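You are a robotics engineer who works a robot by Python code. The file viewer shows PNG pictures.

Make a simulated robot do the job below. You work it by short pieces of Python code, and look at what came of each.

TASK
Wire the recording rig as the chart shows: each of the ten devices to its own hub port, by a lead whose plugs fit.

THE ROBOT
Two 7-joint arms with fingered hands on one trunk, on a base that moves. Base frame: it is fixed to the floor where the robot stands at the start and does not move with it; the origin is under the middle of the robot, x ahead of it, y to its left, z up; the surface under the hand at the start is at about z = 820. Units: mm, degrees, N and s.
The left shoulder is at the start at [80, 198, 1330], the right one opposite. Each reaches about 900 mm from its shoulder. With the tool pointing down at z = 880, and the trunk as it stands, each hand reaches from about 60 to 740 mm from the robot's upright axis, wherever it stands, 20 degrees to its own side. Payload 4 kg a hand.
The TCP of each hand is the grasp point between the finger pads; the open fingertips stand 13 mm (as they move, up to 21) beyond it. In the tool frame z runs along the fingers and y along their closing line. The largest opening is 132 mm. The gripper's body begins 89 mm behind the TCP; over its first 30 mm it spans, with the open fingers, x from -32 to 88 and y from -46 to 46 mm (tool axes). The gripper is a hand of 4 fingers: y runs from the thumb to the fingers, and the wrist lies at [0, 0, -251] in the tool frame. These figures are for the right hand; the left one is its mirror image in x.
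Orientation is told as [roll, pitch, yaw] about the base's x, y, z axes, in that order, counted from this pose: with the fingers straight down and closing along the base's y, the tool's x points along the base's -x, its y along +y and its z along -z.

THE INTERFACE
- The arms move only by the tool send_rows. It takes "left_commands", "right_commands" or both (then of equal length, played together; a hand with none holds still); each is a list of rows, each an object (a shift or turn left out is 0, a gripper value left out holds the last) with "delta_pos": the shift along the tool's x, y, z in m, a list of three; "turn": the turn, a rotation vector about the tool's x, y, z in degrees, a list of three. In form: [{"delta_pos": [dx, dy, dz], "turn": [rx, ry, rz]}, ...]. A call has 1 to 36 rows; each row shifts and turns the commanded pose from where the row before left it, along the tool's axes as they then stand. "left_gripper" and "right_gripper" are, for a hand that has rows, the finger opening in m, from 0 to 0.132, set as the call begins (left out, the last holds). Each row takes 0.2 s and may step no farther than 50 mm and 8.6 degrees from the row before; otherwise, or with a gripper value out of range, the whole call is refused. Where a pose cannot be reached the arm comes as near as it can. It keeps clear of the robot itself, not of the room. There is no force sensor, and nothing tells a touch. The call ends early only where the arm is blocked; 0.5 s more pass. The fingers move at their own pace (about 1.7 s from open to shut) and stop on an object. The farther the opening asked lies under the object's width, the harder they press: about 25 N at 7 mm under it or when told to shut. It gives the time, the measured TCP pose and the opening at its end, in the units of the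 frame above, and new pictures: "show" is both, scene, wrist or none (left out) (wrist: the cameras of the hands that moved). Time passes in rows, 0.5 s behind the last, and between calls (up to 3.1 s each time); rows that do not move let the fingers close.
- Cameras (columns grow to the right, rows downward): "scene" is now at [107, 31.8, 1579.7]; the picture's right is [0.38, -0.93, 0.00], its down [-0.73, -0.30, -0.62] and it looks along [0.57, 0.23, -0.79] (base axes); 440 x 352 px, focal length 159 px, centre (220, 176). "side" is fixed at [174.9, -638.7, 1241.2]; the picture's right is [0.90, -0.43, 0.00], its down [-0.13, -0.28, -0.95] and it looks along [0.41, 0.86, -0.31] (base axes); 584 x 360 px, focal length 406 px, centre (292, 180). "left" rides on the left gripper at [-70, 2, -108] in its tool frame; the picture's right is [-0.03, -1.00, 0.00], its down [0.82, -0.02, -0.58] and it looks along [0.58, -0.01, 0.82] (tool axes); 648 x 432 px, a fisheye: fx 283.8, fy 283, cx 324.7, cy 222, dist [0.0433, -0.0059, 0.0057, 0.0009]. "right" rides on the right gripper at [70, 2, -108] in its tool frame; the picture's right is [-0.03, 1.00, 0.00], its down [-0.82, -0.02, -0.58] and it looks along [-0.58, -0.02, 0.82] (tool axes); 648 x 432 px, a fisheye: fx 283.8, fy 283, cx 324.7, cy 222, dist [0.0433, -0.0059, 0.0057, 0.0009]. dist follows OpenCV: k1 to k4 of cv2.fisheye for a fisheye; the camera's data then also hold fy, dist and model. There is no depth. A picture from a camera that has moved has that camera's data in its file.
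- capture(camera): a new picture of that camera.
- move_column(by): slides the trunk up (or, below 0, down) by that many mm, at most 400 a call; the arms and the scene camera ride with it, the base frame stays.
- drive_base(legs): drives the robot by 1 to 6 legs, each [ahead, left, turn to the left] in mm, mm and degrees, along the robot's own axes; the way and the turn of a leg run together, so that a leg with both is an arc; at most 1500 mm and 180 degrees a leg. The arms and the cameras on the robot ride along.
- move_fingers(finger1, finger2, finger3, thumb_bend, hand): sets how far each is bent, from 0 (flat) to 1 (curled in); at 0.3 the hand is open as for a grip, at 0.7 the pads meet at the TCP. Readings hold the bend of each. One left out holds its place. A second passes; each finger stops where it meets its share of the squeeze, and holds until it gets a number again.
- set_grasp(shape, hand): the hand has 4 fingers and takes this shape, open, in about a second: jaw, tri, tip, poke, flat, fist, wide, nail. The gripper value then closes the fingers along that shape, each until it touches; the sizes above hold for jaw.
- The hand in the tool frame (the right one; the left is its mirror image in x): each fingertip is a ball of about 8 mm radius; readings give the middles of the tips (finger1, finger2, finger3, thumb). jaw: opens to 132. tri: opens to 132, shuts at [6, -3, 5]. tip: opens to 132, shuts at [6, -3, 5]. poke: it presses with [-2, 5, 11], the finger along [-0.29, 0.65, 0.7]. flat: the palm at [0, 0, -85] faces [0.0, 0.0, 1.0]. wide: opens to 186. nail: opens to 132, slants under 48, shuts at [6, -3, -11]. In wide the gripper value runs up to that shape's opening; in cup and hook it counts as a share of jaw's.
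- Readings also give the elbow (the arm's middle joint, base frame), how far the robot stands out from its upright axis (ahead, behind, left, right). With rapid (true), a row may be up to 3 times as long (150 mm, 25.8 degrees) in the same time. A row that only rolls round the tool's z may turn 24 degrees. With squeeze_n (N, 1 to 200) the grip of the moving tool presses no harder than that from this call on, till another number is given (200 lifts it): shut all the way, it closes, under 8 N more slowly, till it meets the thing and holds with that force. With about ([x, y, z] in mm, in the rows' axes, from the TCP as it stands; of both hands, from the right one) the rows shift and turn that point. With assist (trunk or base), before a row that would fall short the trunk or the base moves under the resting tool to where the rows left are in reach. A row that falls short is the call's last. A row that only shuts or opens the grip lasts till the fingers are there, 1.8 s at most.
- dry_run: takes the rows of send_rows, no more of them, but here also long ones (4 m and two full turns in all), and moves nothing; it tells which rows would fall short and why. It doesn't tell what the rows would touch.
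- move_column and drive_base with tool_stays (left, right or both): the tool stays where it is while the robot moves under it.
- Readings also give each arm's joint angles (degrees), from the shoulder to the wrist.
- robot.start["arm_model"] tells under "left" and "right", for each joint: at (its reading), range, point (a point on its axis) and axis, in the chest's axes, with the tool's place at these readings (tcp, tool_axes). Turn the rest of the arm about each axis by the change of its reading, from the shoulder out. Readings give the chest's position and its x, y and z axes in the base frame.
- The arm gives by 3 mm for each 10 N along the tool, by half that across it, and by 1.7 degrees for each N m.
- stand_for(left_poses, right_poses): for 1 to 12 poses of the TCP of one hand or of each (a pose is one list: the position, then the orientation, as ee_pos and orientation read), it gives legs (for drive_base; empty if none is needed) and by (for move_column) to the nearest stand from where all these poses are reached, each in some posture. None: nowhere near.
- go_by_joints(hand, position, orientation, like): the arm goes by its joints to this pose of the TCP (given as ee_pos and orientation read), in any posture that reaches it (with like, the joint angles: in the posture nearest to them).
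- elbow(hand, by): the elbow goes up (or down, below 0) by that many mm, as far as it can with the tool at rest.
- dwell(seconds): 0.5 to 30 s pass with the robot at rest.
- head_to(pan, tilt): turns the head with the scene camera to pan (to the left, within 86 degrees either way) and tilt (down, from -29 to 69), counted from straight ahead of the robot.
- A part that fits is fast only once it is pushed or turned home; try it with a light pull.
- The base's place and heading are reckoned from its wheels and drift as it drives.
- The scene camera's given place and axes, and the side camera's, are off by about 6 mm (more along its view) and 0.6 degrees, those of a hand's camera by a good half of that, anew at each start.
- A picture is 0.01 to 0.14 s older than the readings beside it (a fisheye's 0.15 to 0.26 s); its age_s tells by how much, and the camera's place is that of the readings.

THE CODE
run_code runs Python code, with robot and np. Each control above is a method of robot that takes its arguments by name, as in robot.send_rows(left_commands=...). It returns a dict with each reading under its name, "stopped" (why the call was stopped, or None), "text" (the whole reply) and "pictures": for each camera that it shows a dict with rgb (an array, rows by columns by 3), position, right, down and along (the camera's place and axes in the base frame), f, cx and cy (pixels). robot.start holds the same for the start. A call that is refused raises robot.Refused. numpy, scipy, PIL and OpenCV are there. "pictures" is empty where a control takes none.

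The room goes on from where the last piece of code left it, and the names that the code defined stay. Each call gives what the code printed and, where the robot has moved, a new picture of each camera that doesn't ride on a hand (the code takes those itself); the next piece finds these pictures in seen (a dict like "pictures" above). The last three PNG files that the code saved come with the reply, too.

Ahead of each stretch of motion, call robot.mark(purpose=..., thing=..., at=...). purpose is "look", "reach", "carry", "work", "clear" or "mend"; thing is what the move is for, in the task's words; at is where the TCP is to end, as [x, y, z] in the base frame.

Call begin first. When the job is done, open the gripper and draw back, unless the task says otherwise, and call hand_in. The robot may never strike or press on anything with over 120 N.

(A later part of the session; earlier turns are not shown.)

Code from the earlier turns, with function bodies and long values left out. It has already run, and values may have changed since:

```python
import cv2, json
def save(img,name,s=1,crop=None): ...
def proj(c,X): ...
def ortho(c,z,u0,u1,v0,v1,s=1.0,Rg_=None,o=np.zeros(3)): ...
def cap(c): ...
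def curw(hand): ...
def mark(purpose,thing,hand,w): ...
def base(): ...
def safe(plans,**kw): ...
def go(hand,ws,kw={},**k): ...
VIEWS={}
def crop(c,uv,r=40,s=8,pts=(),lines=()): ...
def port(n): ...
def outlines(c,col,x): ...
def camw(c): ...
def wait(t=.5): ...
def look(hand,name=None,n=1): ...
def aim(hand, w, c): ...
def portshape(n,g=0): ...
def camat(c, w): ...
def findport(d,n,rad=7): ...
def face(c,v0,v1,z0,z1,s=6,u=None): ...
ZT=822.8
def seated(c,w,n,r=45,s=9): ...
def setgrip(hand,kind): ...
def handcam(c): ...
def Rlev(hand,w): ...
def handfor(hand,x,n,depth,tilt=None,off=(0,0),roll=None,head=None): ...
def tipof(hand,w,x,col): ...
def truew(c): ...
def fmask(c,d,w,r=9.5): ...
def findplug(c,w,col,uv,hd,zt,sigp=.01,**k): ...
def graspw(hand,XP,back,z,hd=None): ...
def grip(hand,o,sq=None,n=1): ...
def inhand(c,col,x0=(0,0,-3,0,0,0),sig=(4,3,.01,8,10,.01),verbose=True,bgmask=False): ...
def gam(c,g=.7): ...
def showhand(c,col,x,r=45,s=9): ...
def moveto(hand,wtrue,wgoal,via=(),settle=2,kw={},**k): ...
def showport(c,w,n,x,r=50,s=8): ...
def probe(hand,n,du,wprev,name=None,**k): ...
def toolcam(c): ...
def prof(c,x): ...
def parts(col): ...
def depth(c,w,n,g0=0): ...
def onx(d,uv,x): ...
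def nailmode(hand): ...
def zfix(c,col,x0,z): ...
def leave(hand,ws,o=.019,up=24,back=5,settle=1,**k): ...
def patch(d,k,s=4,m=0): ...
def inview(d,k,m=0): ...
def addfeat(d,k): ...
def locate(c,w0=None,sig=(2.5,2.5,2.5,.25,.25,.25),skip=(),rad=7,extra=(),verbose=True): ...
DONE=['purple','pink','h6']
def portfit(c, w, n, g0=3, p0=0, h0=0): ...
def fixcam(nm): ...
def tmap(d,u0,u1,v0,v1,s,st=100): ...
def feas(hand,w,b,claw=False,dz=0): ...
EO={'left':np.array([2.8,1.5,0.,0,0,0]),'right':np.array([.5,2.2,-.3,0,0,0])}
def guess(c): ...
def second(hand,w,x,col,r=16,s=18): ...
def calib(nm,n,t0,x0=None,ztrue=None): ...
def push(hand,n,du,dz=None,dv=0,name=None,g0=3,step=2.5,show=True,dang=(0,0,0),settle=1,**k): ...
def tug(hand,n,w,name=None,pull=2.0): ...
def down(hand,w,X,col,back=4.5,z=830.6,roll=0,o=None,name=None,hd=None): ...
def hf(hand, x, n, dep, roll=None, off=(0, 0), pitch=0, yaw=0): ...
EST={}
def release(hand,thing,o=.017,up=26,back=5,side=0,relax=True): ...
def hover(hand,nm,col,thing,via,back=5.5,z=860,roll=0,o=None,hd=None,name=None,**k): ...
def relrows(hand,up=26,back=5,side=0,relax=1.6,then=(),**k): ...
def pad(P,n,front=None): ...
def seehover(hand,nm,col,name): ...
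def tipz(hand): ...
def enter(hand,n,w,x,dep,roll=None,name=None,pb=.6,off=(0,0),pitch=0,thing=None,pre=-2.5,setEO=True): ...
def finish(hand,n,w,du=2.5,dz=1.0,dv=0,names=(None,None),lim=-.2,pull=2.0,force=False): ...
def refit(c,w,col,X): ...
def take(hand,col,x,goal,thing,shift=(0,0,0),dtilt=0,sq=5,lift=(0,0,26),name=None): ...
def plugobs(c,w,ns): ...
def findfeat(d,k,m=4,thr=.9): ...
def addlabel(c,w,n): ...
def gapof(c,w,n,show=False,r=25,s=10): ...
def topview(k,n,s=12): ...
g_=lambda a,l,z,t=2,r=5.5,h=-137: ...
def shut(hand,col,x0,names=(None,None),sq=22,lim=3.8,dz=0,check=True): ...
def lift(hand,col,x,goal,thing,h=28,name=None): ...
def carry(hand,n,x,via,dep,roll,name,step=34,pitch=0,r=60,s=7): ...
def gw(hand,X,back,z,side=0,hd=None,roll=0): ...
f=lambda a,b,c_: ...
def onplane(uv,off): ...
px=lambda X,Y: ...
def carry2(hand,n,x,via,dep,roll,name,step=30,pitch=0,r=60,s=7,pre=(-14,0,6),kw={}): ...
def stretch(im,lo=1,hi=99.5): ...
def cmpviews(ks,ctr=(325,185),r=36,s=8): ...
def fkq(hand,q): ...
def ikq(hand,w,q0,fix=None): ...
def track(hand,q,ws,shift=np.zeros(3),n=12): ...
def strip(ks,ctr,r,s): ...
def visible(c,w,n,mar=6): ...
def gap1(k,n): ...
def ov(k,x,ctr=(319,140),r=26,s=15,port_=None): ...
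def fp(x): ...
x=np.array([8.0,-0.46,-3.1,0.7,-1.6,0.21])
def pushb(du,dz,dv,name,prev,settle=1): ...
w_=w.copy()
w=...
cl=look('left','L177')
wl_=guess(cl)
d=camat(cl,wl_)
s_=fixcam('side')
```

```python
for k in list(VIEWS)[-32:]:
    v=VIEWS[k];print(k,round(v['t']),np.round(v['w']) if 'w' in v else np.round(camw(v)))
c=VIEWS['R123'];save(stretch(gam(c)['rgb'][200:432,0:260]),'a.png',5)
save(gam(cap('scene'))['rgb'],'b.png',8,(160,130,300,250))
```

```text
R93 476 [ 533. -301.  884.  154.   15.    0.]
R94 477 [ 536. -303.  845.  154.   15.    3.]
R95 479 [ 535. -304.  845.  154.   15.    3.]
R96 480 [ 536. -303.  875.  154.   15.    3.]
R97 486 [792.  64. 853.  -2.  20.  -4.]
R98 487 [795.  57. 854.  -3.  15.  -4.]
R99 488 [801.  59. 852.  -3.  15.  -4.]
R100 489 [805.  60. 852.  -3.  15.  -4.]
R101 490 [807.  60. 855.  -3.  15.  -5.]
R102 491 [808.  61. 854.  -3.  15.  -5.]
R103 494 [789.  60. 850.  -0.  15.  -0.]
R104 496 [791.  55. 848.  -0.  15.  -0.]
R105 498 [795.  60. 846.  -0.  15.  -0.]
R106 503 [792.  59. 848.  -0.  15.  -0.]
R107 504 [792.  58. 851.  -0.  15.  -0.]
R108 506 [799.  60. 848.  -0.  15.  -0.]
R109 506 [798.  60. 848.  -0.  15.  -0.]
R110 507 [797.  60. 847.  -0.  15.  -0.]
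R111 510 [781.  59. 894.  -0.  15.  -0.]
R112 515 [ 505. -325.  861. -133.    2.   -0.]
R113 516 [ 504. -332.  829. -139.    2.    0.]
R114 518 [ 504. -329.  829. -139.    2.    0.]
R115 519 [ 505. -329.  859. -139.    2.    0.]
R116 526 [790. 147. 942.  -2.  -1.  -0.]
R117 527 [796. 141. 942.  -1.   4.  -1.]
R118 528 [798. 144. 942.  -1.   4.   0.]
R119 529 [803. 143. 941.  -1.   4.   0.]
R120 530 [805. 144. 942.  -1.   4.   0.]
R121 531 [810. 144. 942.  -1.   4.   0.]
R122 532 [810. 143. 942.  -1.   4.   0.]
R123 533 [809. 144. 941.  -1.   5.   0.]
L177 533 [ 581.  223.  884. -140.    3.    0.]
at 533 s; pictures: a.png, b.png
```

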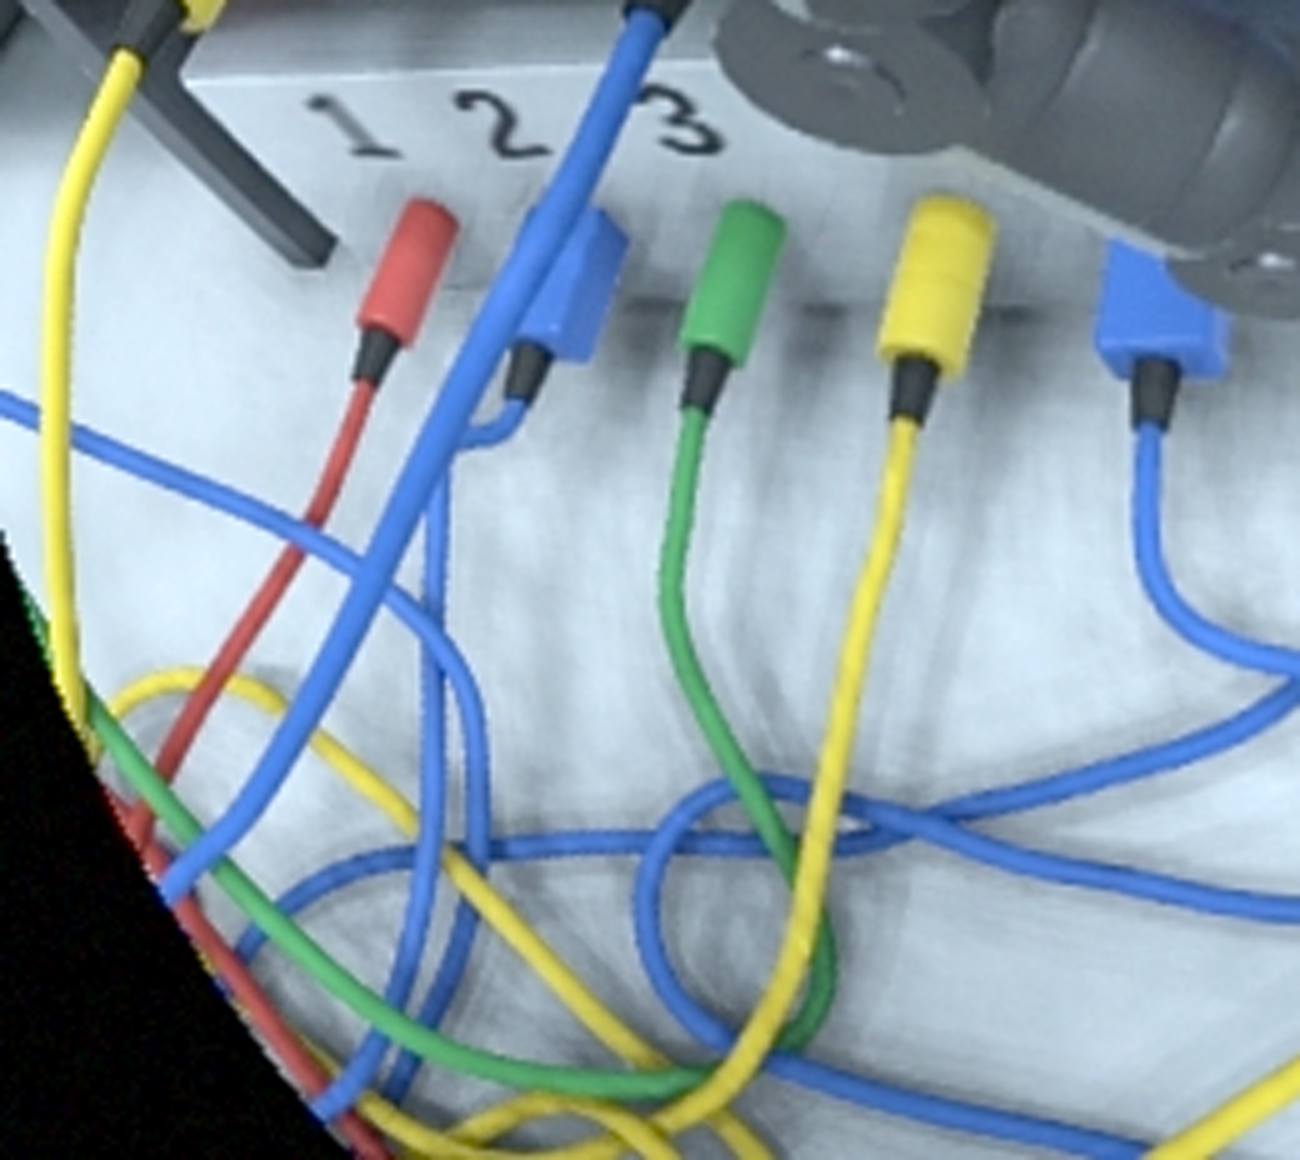

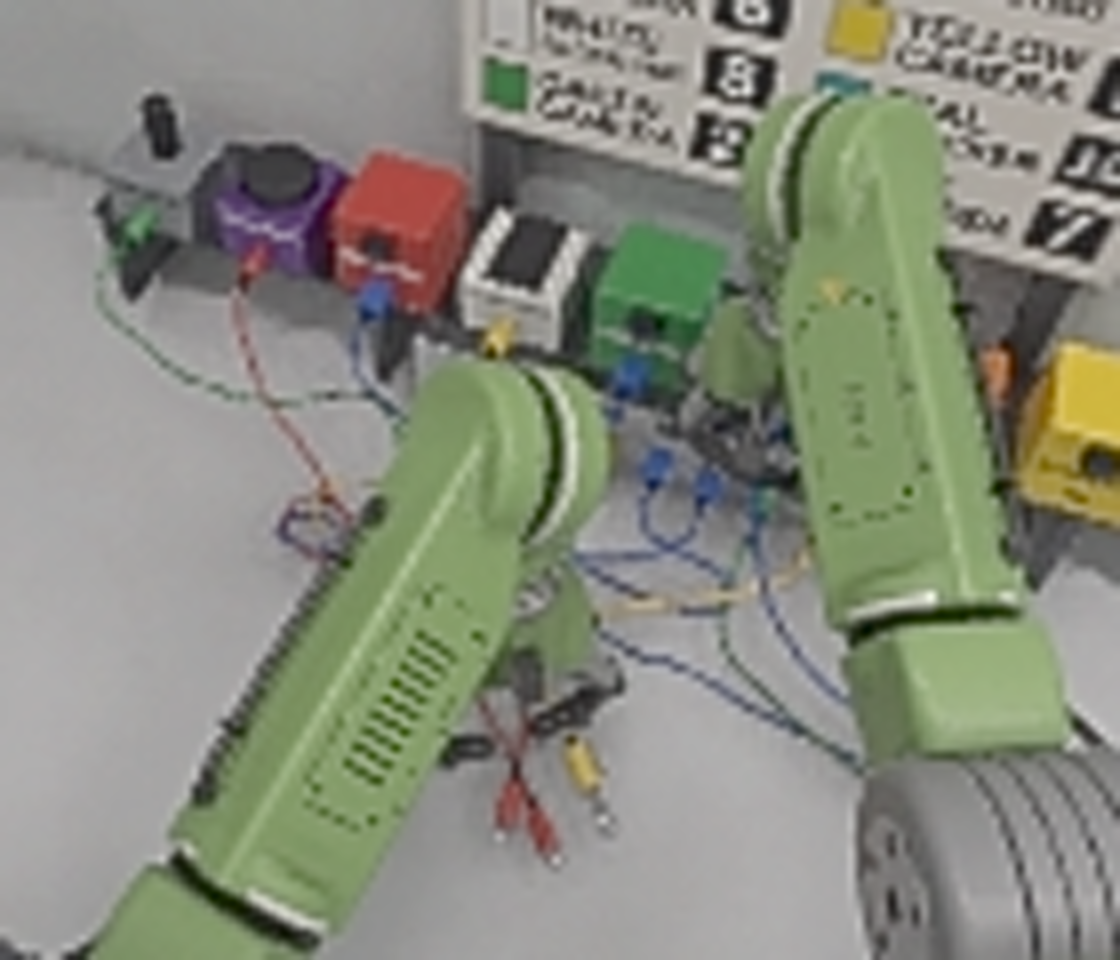

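```python
w0=curw('right');wend=np.r_[735,135,985,0,2,0]
mark('clear','blue USB lead in the blue camera','right',wend)
P=relrows('right',up=16,back=22,relax=1.8,then=[wend],step=22)
safe({'right':P},right_gripper=.023,settle=1)
c=look('right','R124');w=locate(c,guess(c));save(gam(c)['rgb'],'a.png',2)
d=camat(c,w);save(stretch(tmap(d,540,850,100,520,3,50)),'b.png')
save(stretch(crop(gam(c),proj(d,port('blue'))[0]+[0,12],40,10)),'c.png')
```

```text
right t 535.9 w [735.03 132.84 982.35  -0.28   2.1   -0.4 ] err [ 0.03 -2.16 -2.65 -0.28  0.1  -0.4 ] q [-28  11  52  53 115 152  55]
loc [736.62 137.37 981.9   -0.06   2.07  -0.37] +- [0.24 0.2  0.28] vs read [-1.22 -1.22 -1.4 ] h10:0.1 teal:0.1 d7:0.5 tteal:0.1 tredR:0.1 tblueL:0.1 tblueR:0.2
at 536 s; pictures: scene, side, a.png, b.png, c.png
```

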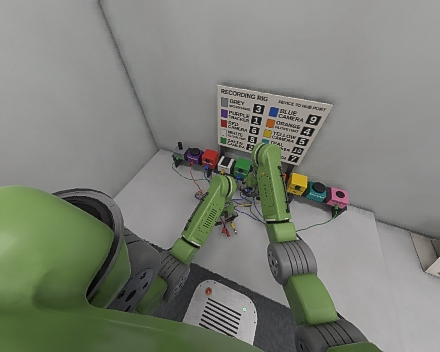

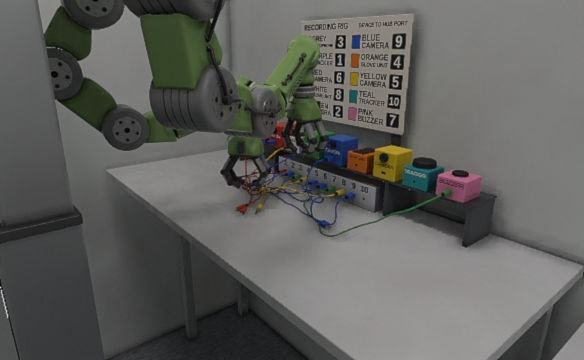

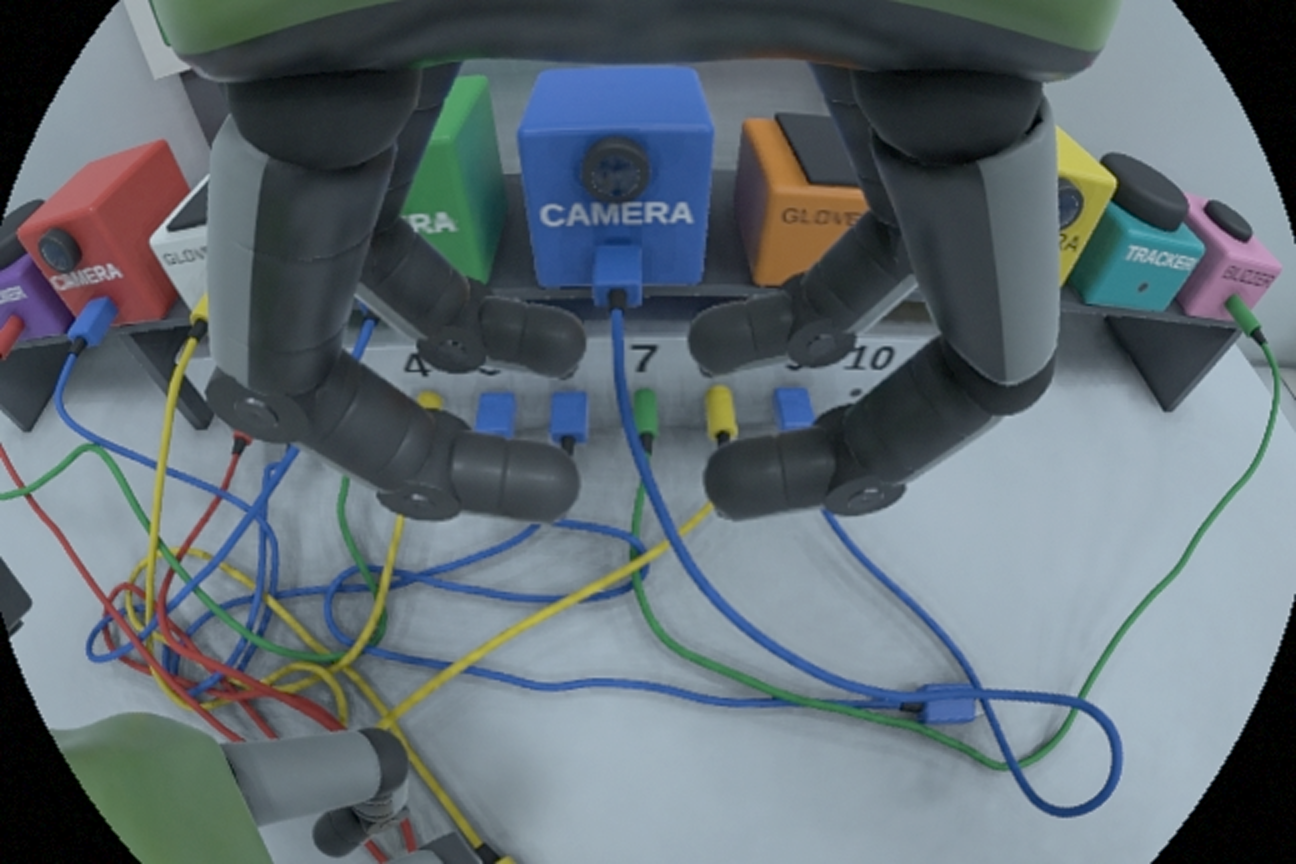

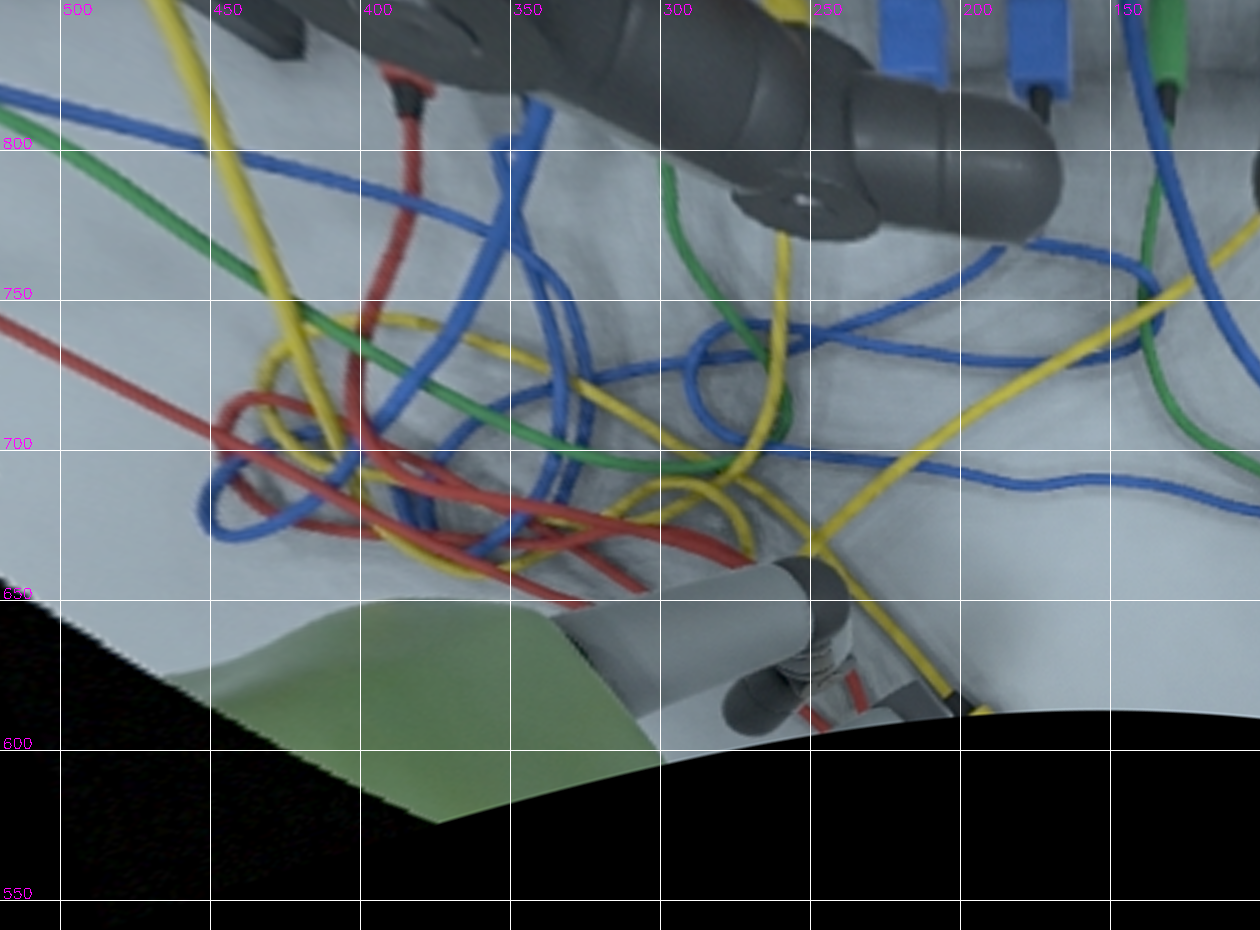

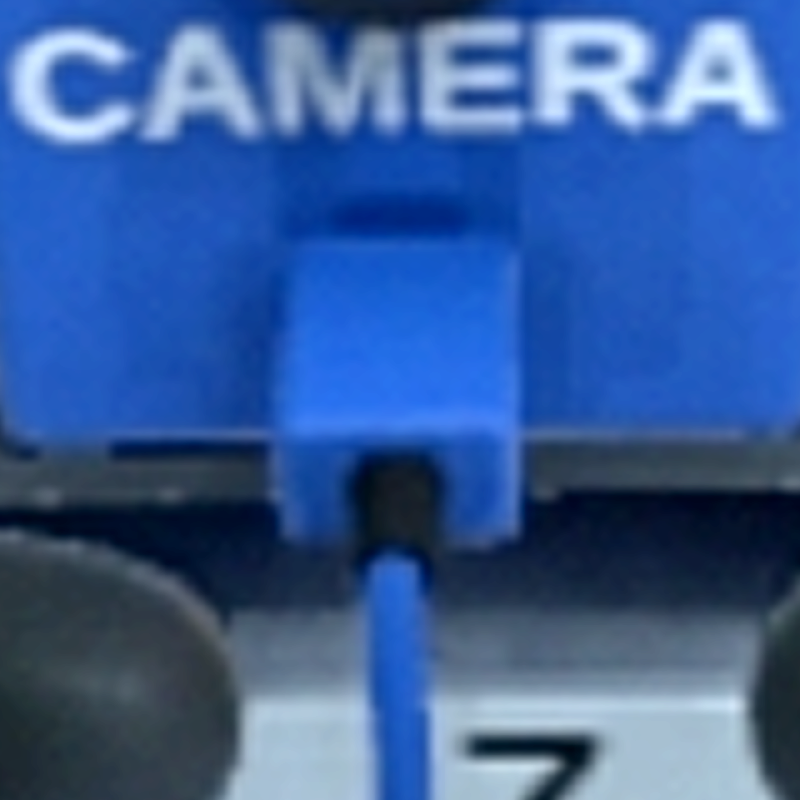

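```python
ims=[look('right')['rgb'].astype(float) for i in range(6)]
av=np.mean(ims,0).round().astype(np.uint8);ca=dict(c);ca['rgb']=av
im=stretch(gam(ca,.6)['rgb'][262:378,36:196]);im=cv2.resize(im,None,fx=10,fy=10,interpolation=cv2.INTER_LANCZOS4)
bl=cv2.GaussianBlur(im,(0,0),10);im=cv2.addWeighted(im,1.8,bl,-.8,0);save(im,'a.png')
print([k for k in VIEWS if k[0]=='L'][-14:])
for k in [k for k in VIEWS if k[0]=='L'][-14:]:
    v=VIEWS[k];print(k,round(v['t']),np.round(v['w']) if 'w' in v else np.round(camw(v)))
```

```text
['L164', 'L165', 'L166', 'L167', 'L168', 'L169', 'L170', 'L171', 'L172', 'L173', 'L174', 'L175', 'L176', 'L177']
L164 446 [ 633.  510.  831. -296.    4.    3.]
L165 447 [ 633.  512.  830. -296.    4.    3.]
L166 449 [ 630.  509.  855. -296.    4.    3.]
L167 452 [662. 248. 920.   4.   4.   6.]
L168 456 [636. 140. 910. -86.   4.  -0.]
L169 459 [768.  92. 855.  -1.  -3.  12.]
L170 462 [789.  92. 854.  -1.  -2.  12.]
L171 463 [800.  92. 853.  -1.   3.  12.]
L172 465 [810.  93. 853.  -1.   5.  12.]
L173 465 [810.  93. 853.  -1.   5.  12.]
L174 466 [810.  93. 853.  -1.   5.  12.]
L175 471 [735. 105. 908. -16.   6.   4.]
L176 476 [ 580.  223.  884. -140.    3.    0.]
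L177 533 [ 581.  223.  884. -140.    3.    0.]
at 536 s; pictures: a.png
```

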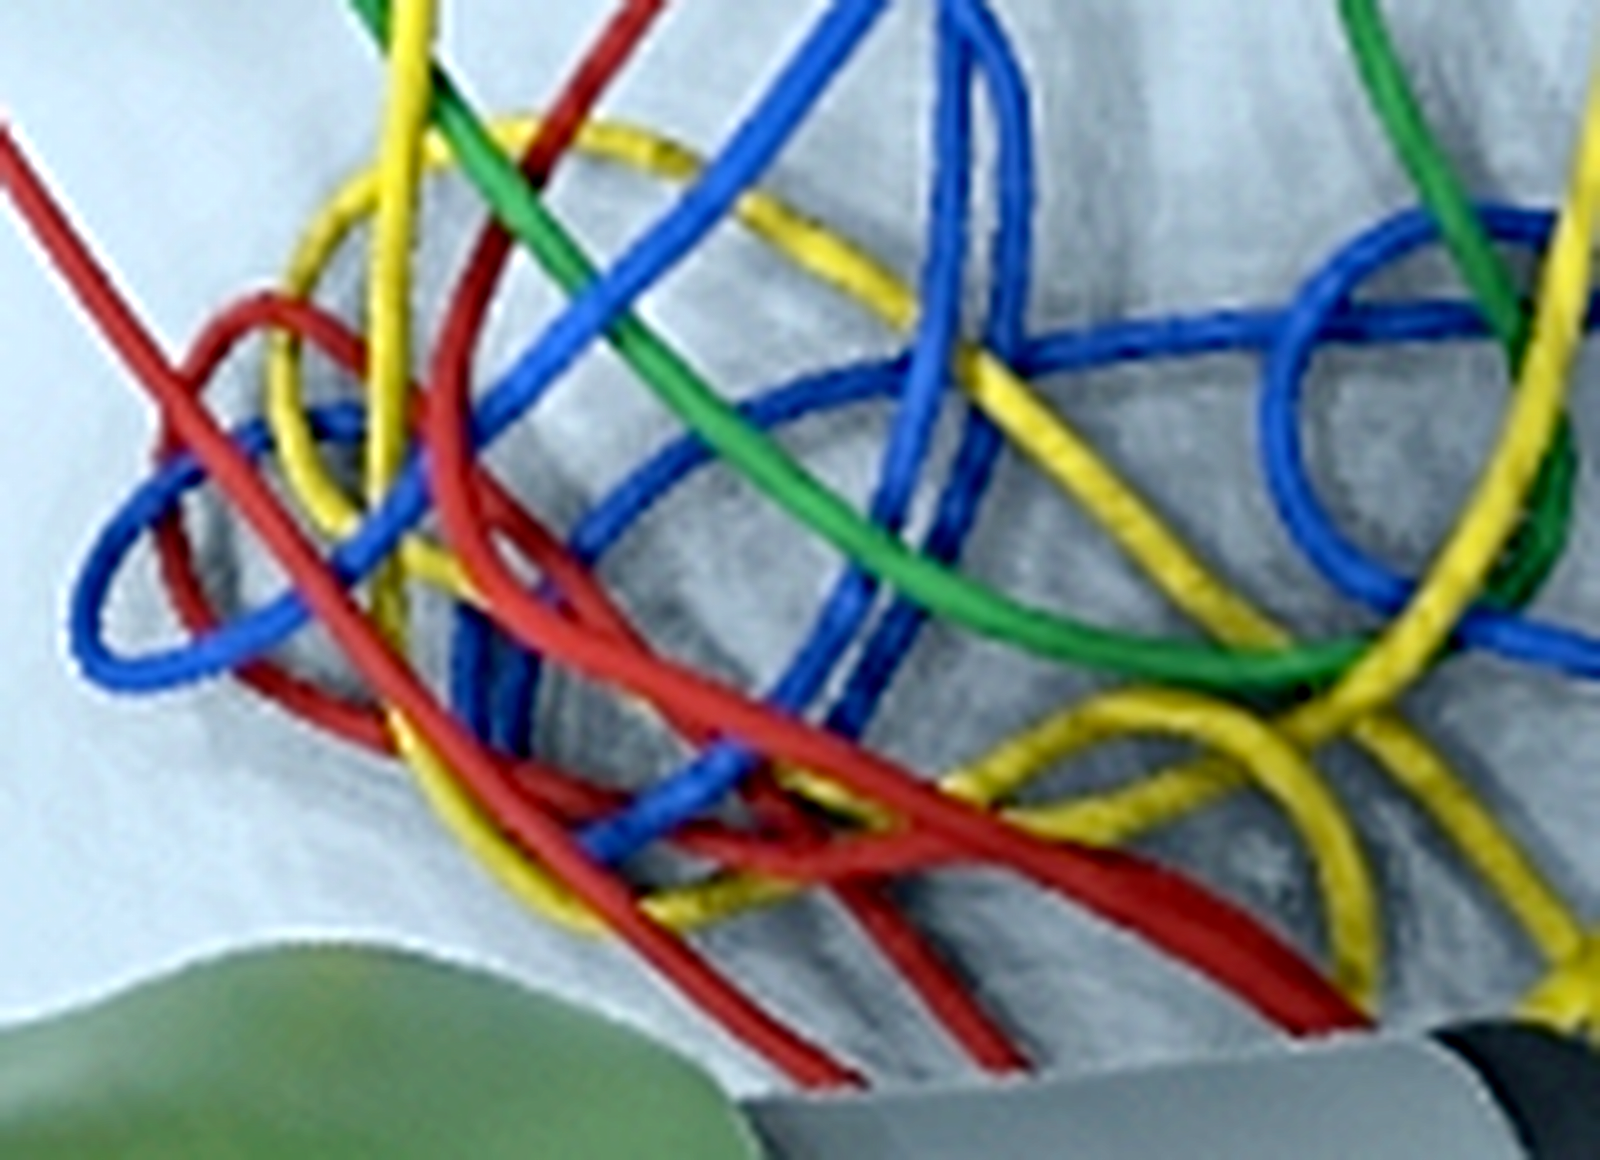

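```python
def heapview(k,s=5,u0=620,u1=770,v0=230,v1=480,z=6):
    v=VIEWS[k];w_=v['w'] if 'w' in v else camw(v)+[3,2,-1,0,0,0];d=camat(v,w_)
    im=stretch(ortho(gam(d,.6),ZT+z,u0,u1,v0,v1,s,np.eye(3))).copy();cv2.putText(im,k,(5,25),0,1,(255,0,255),2);return im
out=[]
for k in VIEWS:
    v=VIEWS[k]
    if v['t']<330: continue
    w_=v['w'] if 'w' in v else camw(v)
    try:
        d=camat(v,w_);P=proj(d,np.array([[690,400,826.]]))[0];dist=np.linalg.norm(d['position']-[690,400,826])
        if 20<P[0]<628 and 40<P[1]<420: out.append((k,int(v['t']),int(dist),P.round().astype(int).tolist()))
    except Exception as ex: pass
print(out)
```

```text
Traceback (most recent call last):
  File "code334", line 7, in <module>
    if v['t']<330: continue
       ~^^^^^
KeyError: 't'
at 536 s; pictures: none, as the robot has not moved
```

```python
out=[]
for k in VIEWS:
    v=VIEWS[k]
    if v.get('t',0)<330: continue
    try:
        w_=v['w'] if 'w' in v else camw(v)
        d=camat(v,w_);P=proj(d,np.array([[690,400,826.]]))[0];dist=np.linalg.norm(d['position']-[690,400,826])
        if 20<P[0]<628 and 40<P[1]<420: out.append((k,int(v['t']),int(dist),P.round().astype(int).tolist()))
    except Exception as ex: pass
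print(out)
```

```text
[('L125', 331, 233, [220, 392]), ('L126', 333, 233, [217, 414]), ('L127', 334, 231, [216, 415]), ('L134', 353, 210, [91, 341]), ('L135', 355, 210, [75, 371]), ('L136', 357, 203, [61, 392]), ('L137', 358, 204, [53, 411]), ('L138', 359, 203, [51, 411]), ('L139', 364, 176, [556, 318]), ('R71', 364, 826, [56, 114]), ('L140', 364, 176, [556, 318]), ('R72', 364, 826, [56, 114]), ('L141', 371, 266, [56, 281]), ('L146', 419, 287, [272, 188]), ('L147', 421, 265, [141, 320]), ('L148', 423, 268, [116, 372]), ('L149', 425, 268, [112, 390]), ('L150', 426, 268, [111, 390]), ('L151', 427, 269, [113, 389]), ('L152', 428, 267, [107, 394]), ('L153', 428, 269, [105, 388]), ('L154', 430, 266, [109, 390]), ('L155', 431, 269, [111, 391]), ('L156', 433, 267, [110, 396]), ('L157', 434, 267, [108, 401]), ('L158', 435, 269, [109, 406]), ('L159', 436, 270, [109, 406]), ('L160', 437, 270, [109, 406]), ('L161', 438, 269, [108, 409]), ('L162', 441, 295, [162, 339]), ('L163', 444, 171, [533, 339]), ('L164', 445, 135, [580, 326]), ('L165', 447, 135, [583, 329]), ('L166', 448, 154, [550, 340]), ('L167', 452, 273, [175, 236]), ('R92', 452, 808, [472, 95]), ('R116', 525, 329, [48, 363]), ('R117', 527, 329, [31, 373]), ('R118', 528, 326, [35, 377]), ('R119', 529, 327, [33, 381]), ('R120', 530, 327, [33, 384]), ('R121', 531, 327, [32, 389]), ('R122', 532, 328, [32, 389]), ('R123', 532, 326, [30, 388]), ('R124', 535, 364, [76, 319])]
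at 536 s; pictures: none, as the robot has not moved
```

```python
save(np.vstack([heapview('L162',5.5),heapview('L163',5.5)]),'a.png')
save(np.vstack([heapview('L166',5.5),heapview('L167',5.5)]),'b.png')
save(np.vstack([heapview('R116',5.5),heapview('R124',5.5)]),'c.png')
```

```text
at 536 s; pictures: a.png, b.png, c.png
```

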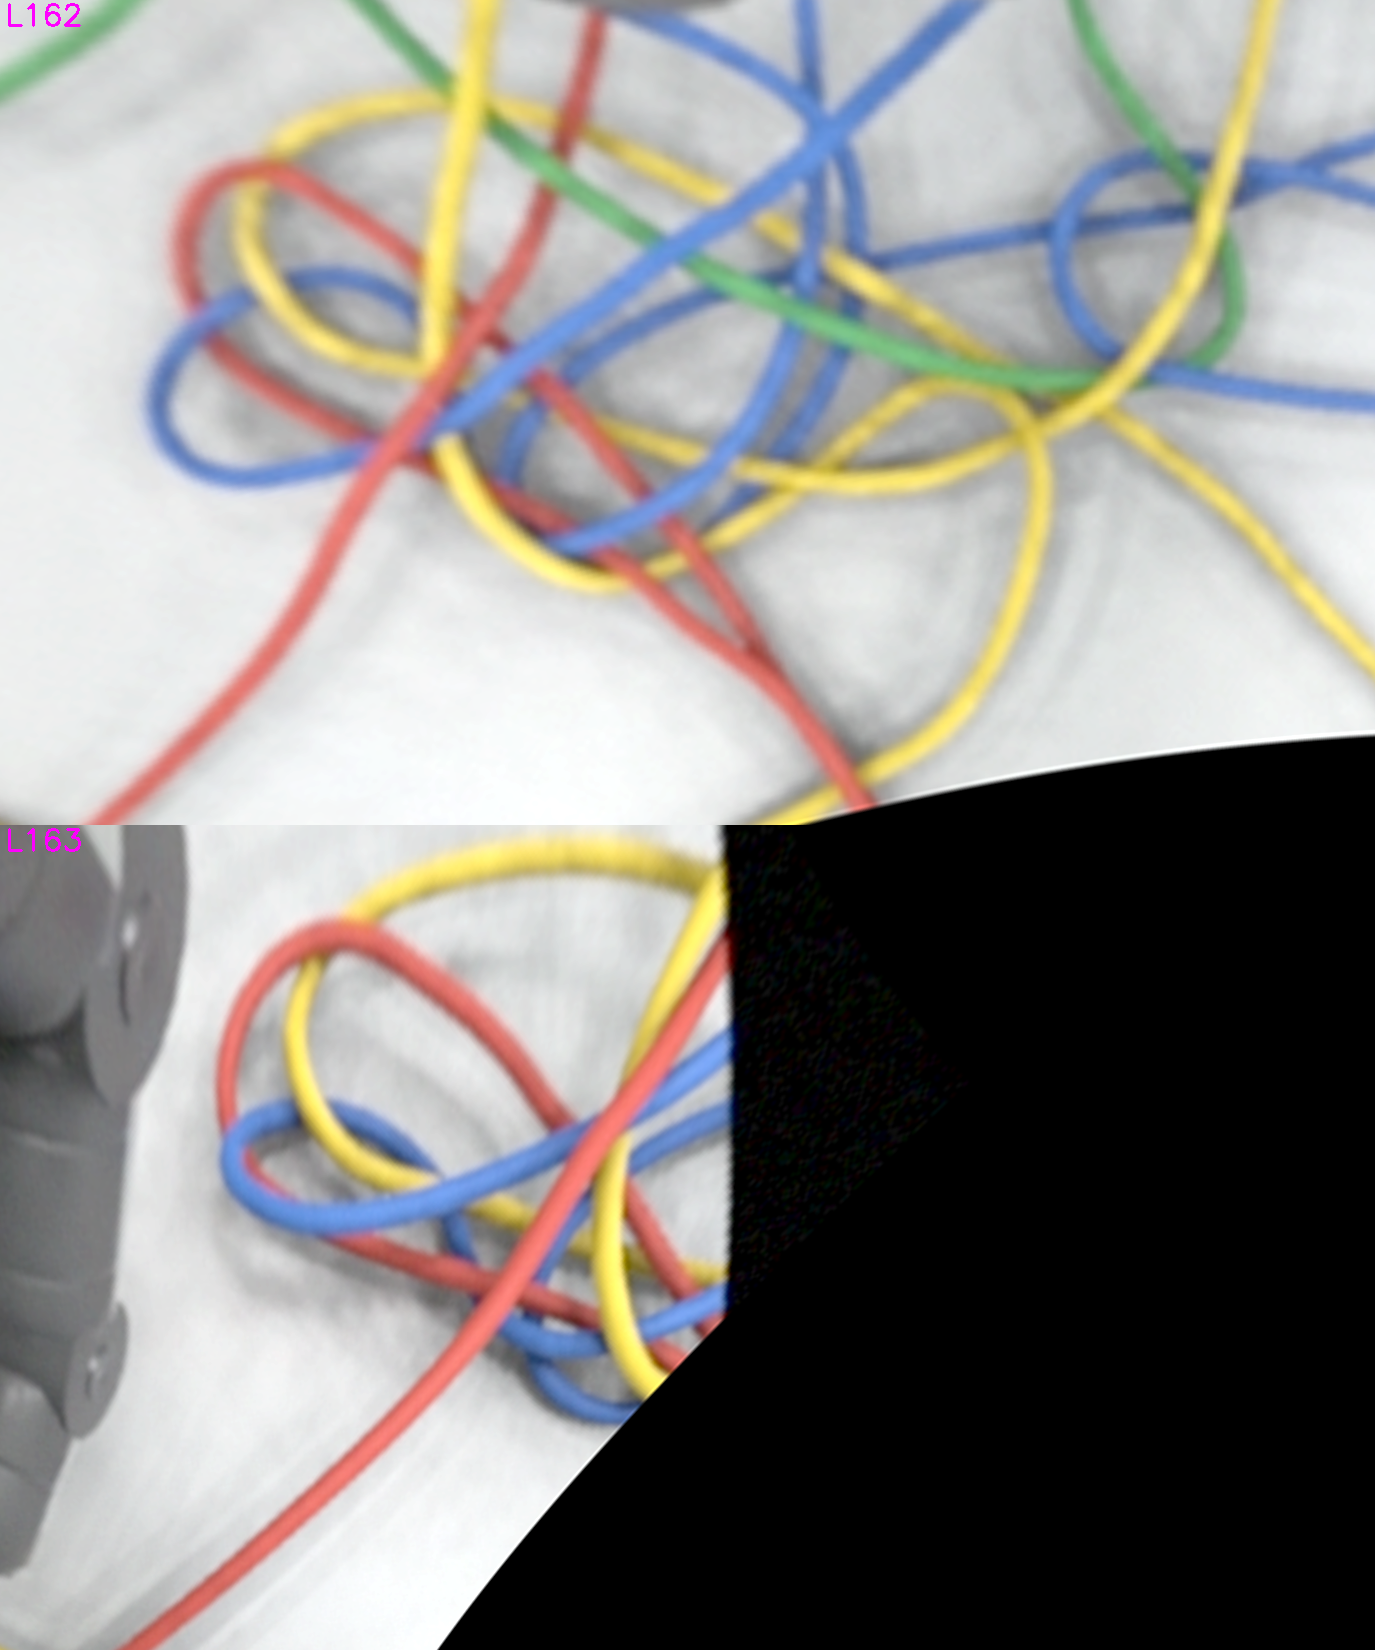

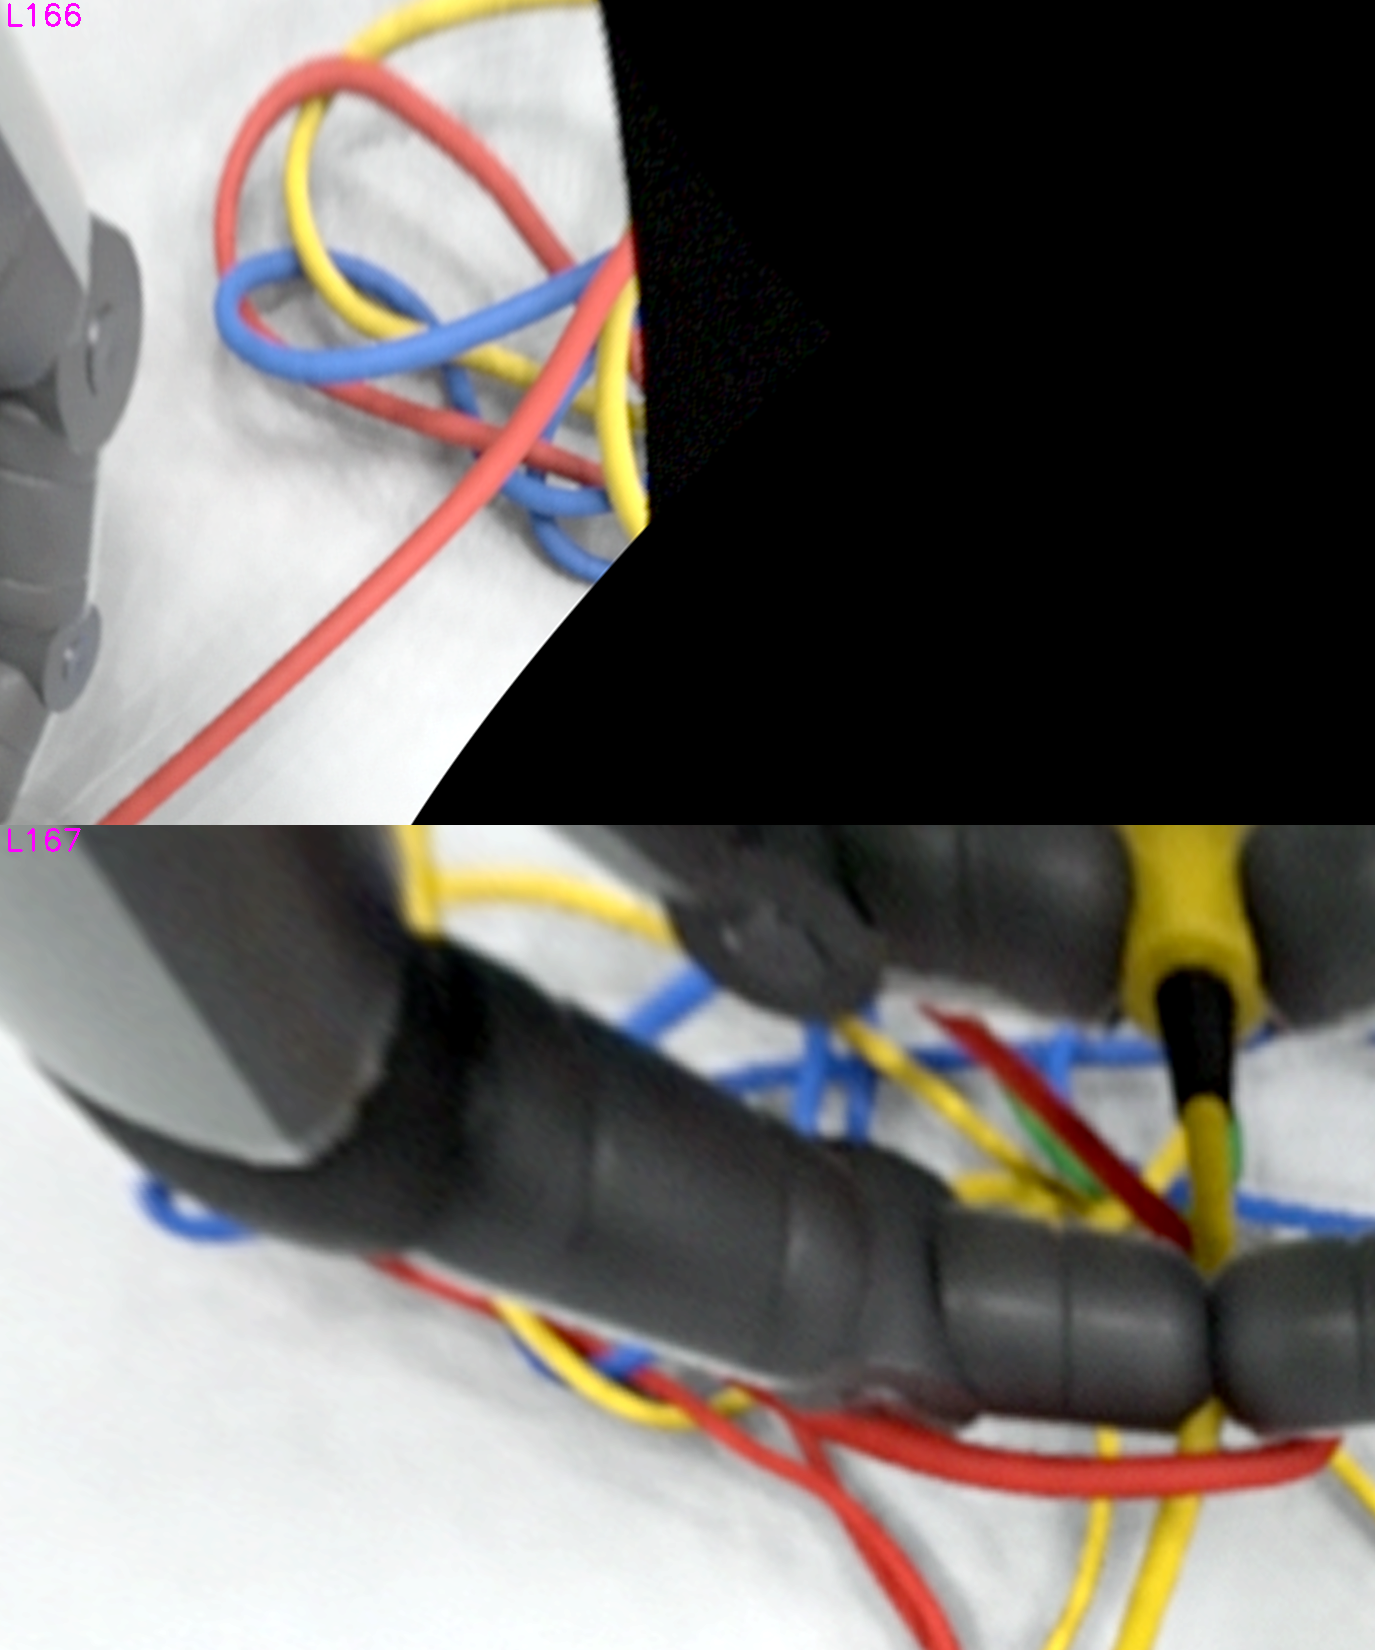

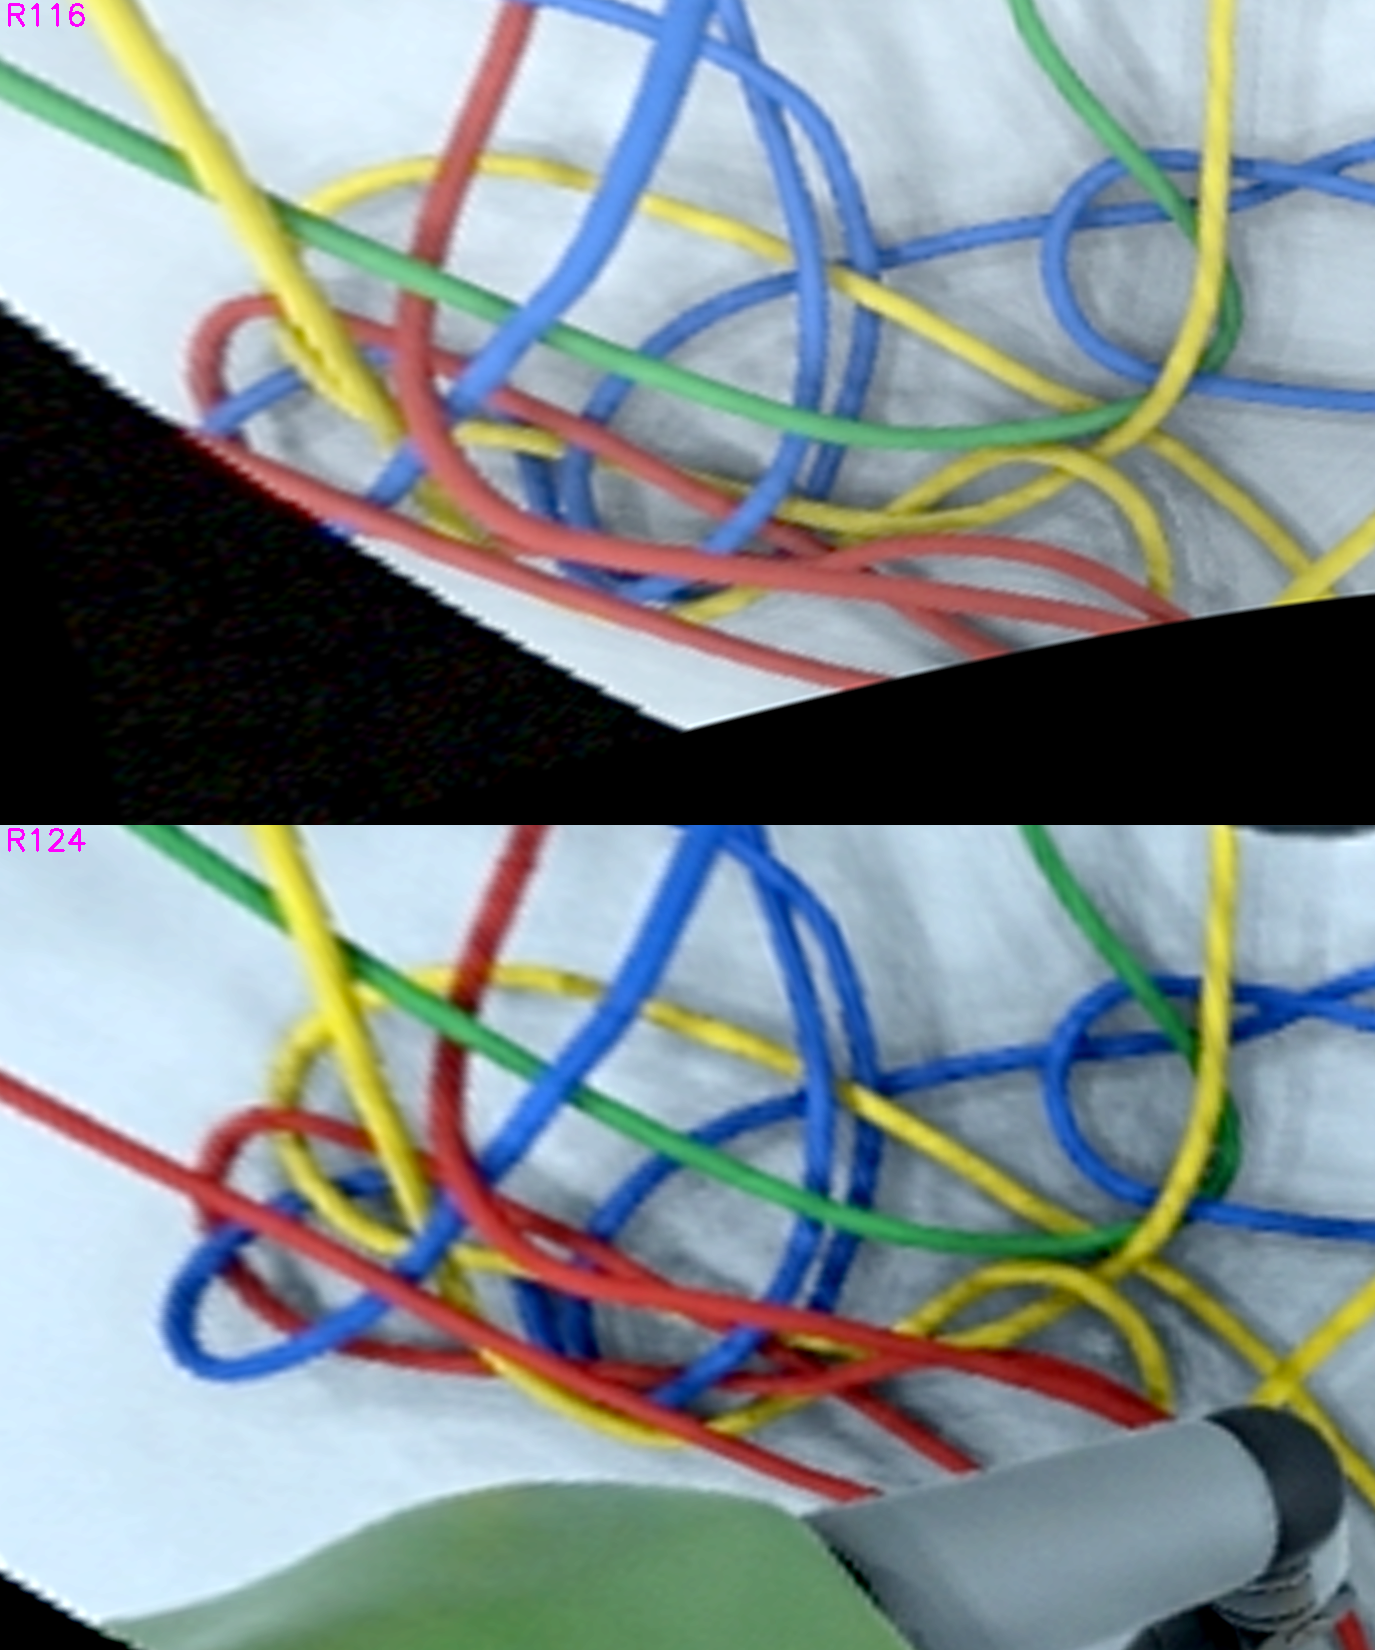

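```python
import linecache
ks=[k for k in linecache.cache if k.startswith('code')];print(len(ks),ks[:3],ks[-3:])
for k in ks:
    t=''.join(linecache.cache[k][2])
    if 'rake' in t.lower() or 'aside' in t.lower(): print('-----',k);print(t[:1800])
for nm,col,uv,hd in [('RAa','red',(318,198),-138),('RAb','red',(340,220),-175),('YA1','yellow',(259,224),-135)]:
    X=findplug(cl,wl_,col,uv,hd,819.5);EST[nm]=X;print(nm,X)
d=gam(camat(cl,wl_))
save(crop(d,(305,220),75,8,[],[(np.r_[o,o[:1]],(0,255,255)) for nm,col in [('RAa','red'),('RAb','red'),('YA1','yellow')] for o in outlines(d,col,EST[nm])]),'a.png')
```

```text
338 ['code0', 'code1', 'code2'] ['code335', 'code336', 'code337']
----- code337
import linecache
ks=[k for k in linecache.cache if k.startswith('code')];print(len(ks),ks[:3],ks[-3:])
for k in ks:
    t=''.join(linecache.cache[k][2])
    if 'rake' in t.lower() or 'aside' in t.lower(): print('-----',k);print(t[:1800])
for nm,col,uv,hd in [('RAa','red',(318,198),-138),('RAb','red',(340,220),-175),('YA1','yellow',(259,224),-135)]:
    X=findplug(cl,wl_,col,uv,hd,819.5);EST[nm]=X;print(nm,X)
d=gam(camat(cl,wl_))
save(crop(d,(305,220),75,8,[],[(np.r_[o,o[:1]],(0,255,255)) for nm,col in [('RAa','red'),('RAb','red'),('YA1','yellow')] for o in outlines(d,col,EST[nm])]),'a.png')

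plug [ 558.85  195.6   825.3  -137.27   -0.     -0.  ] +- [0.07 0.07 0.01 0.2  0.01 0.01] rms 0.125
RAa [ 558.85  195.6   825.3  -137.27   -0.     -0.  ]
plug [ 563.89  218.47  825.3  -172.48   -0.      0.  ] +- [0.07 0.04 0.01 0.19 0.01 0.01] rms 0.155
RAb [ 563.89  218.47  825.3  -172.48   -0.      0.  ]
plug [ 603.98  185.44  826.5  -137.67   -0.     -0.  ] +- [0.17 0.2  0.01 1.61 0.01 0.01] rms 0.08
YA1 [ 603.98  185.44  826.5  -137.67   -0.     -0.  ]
at 536 s; pictures: a.png
```

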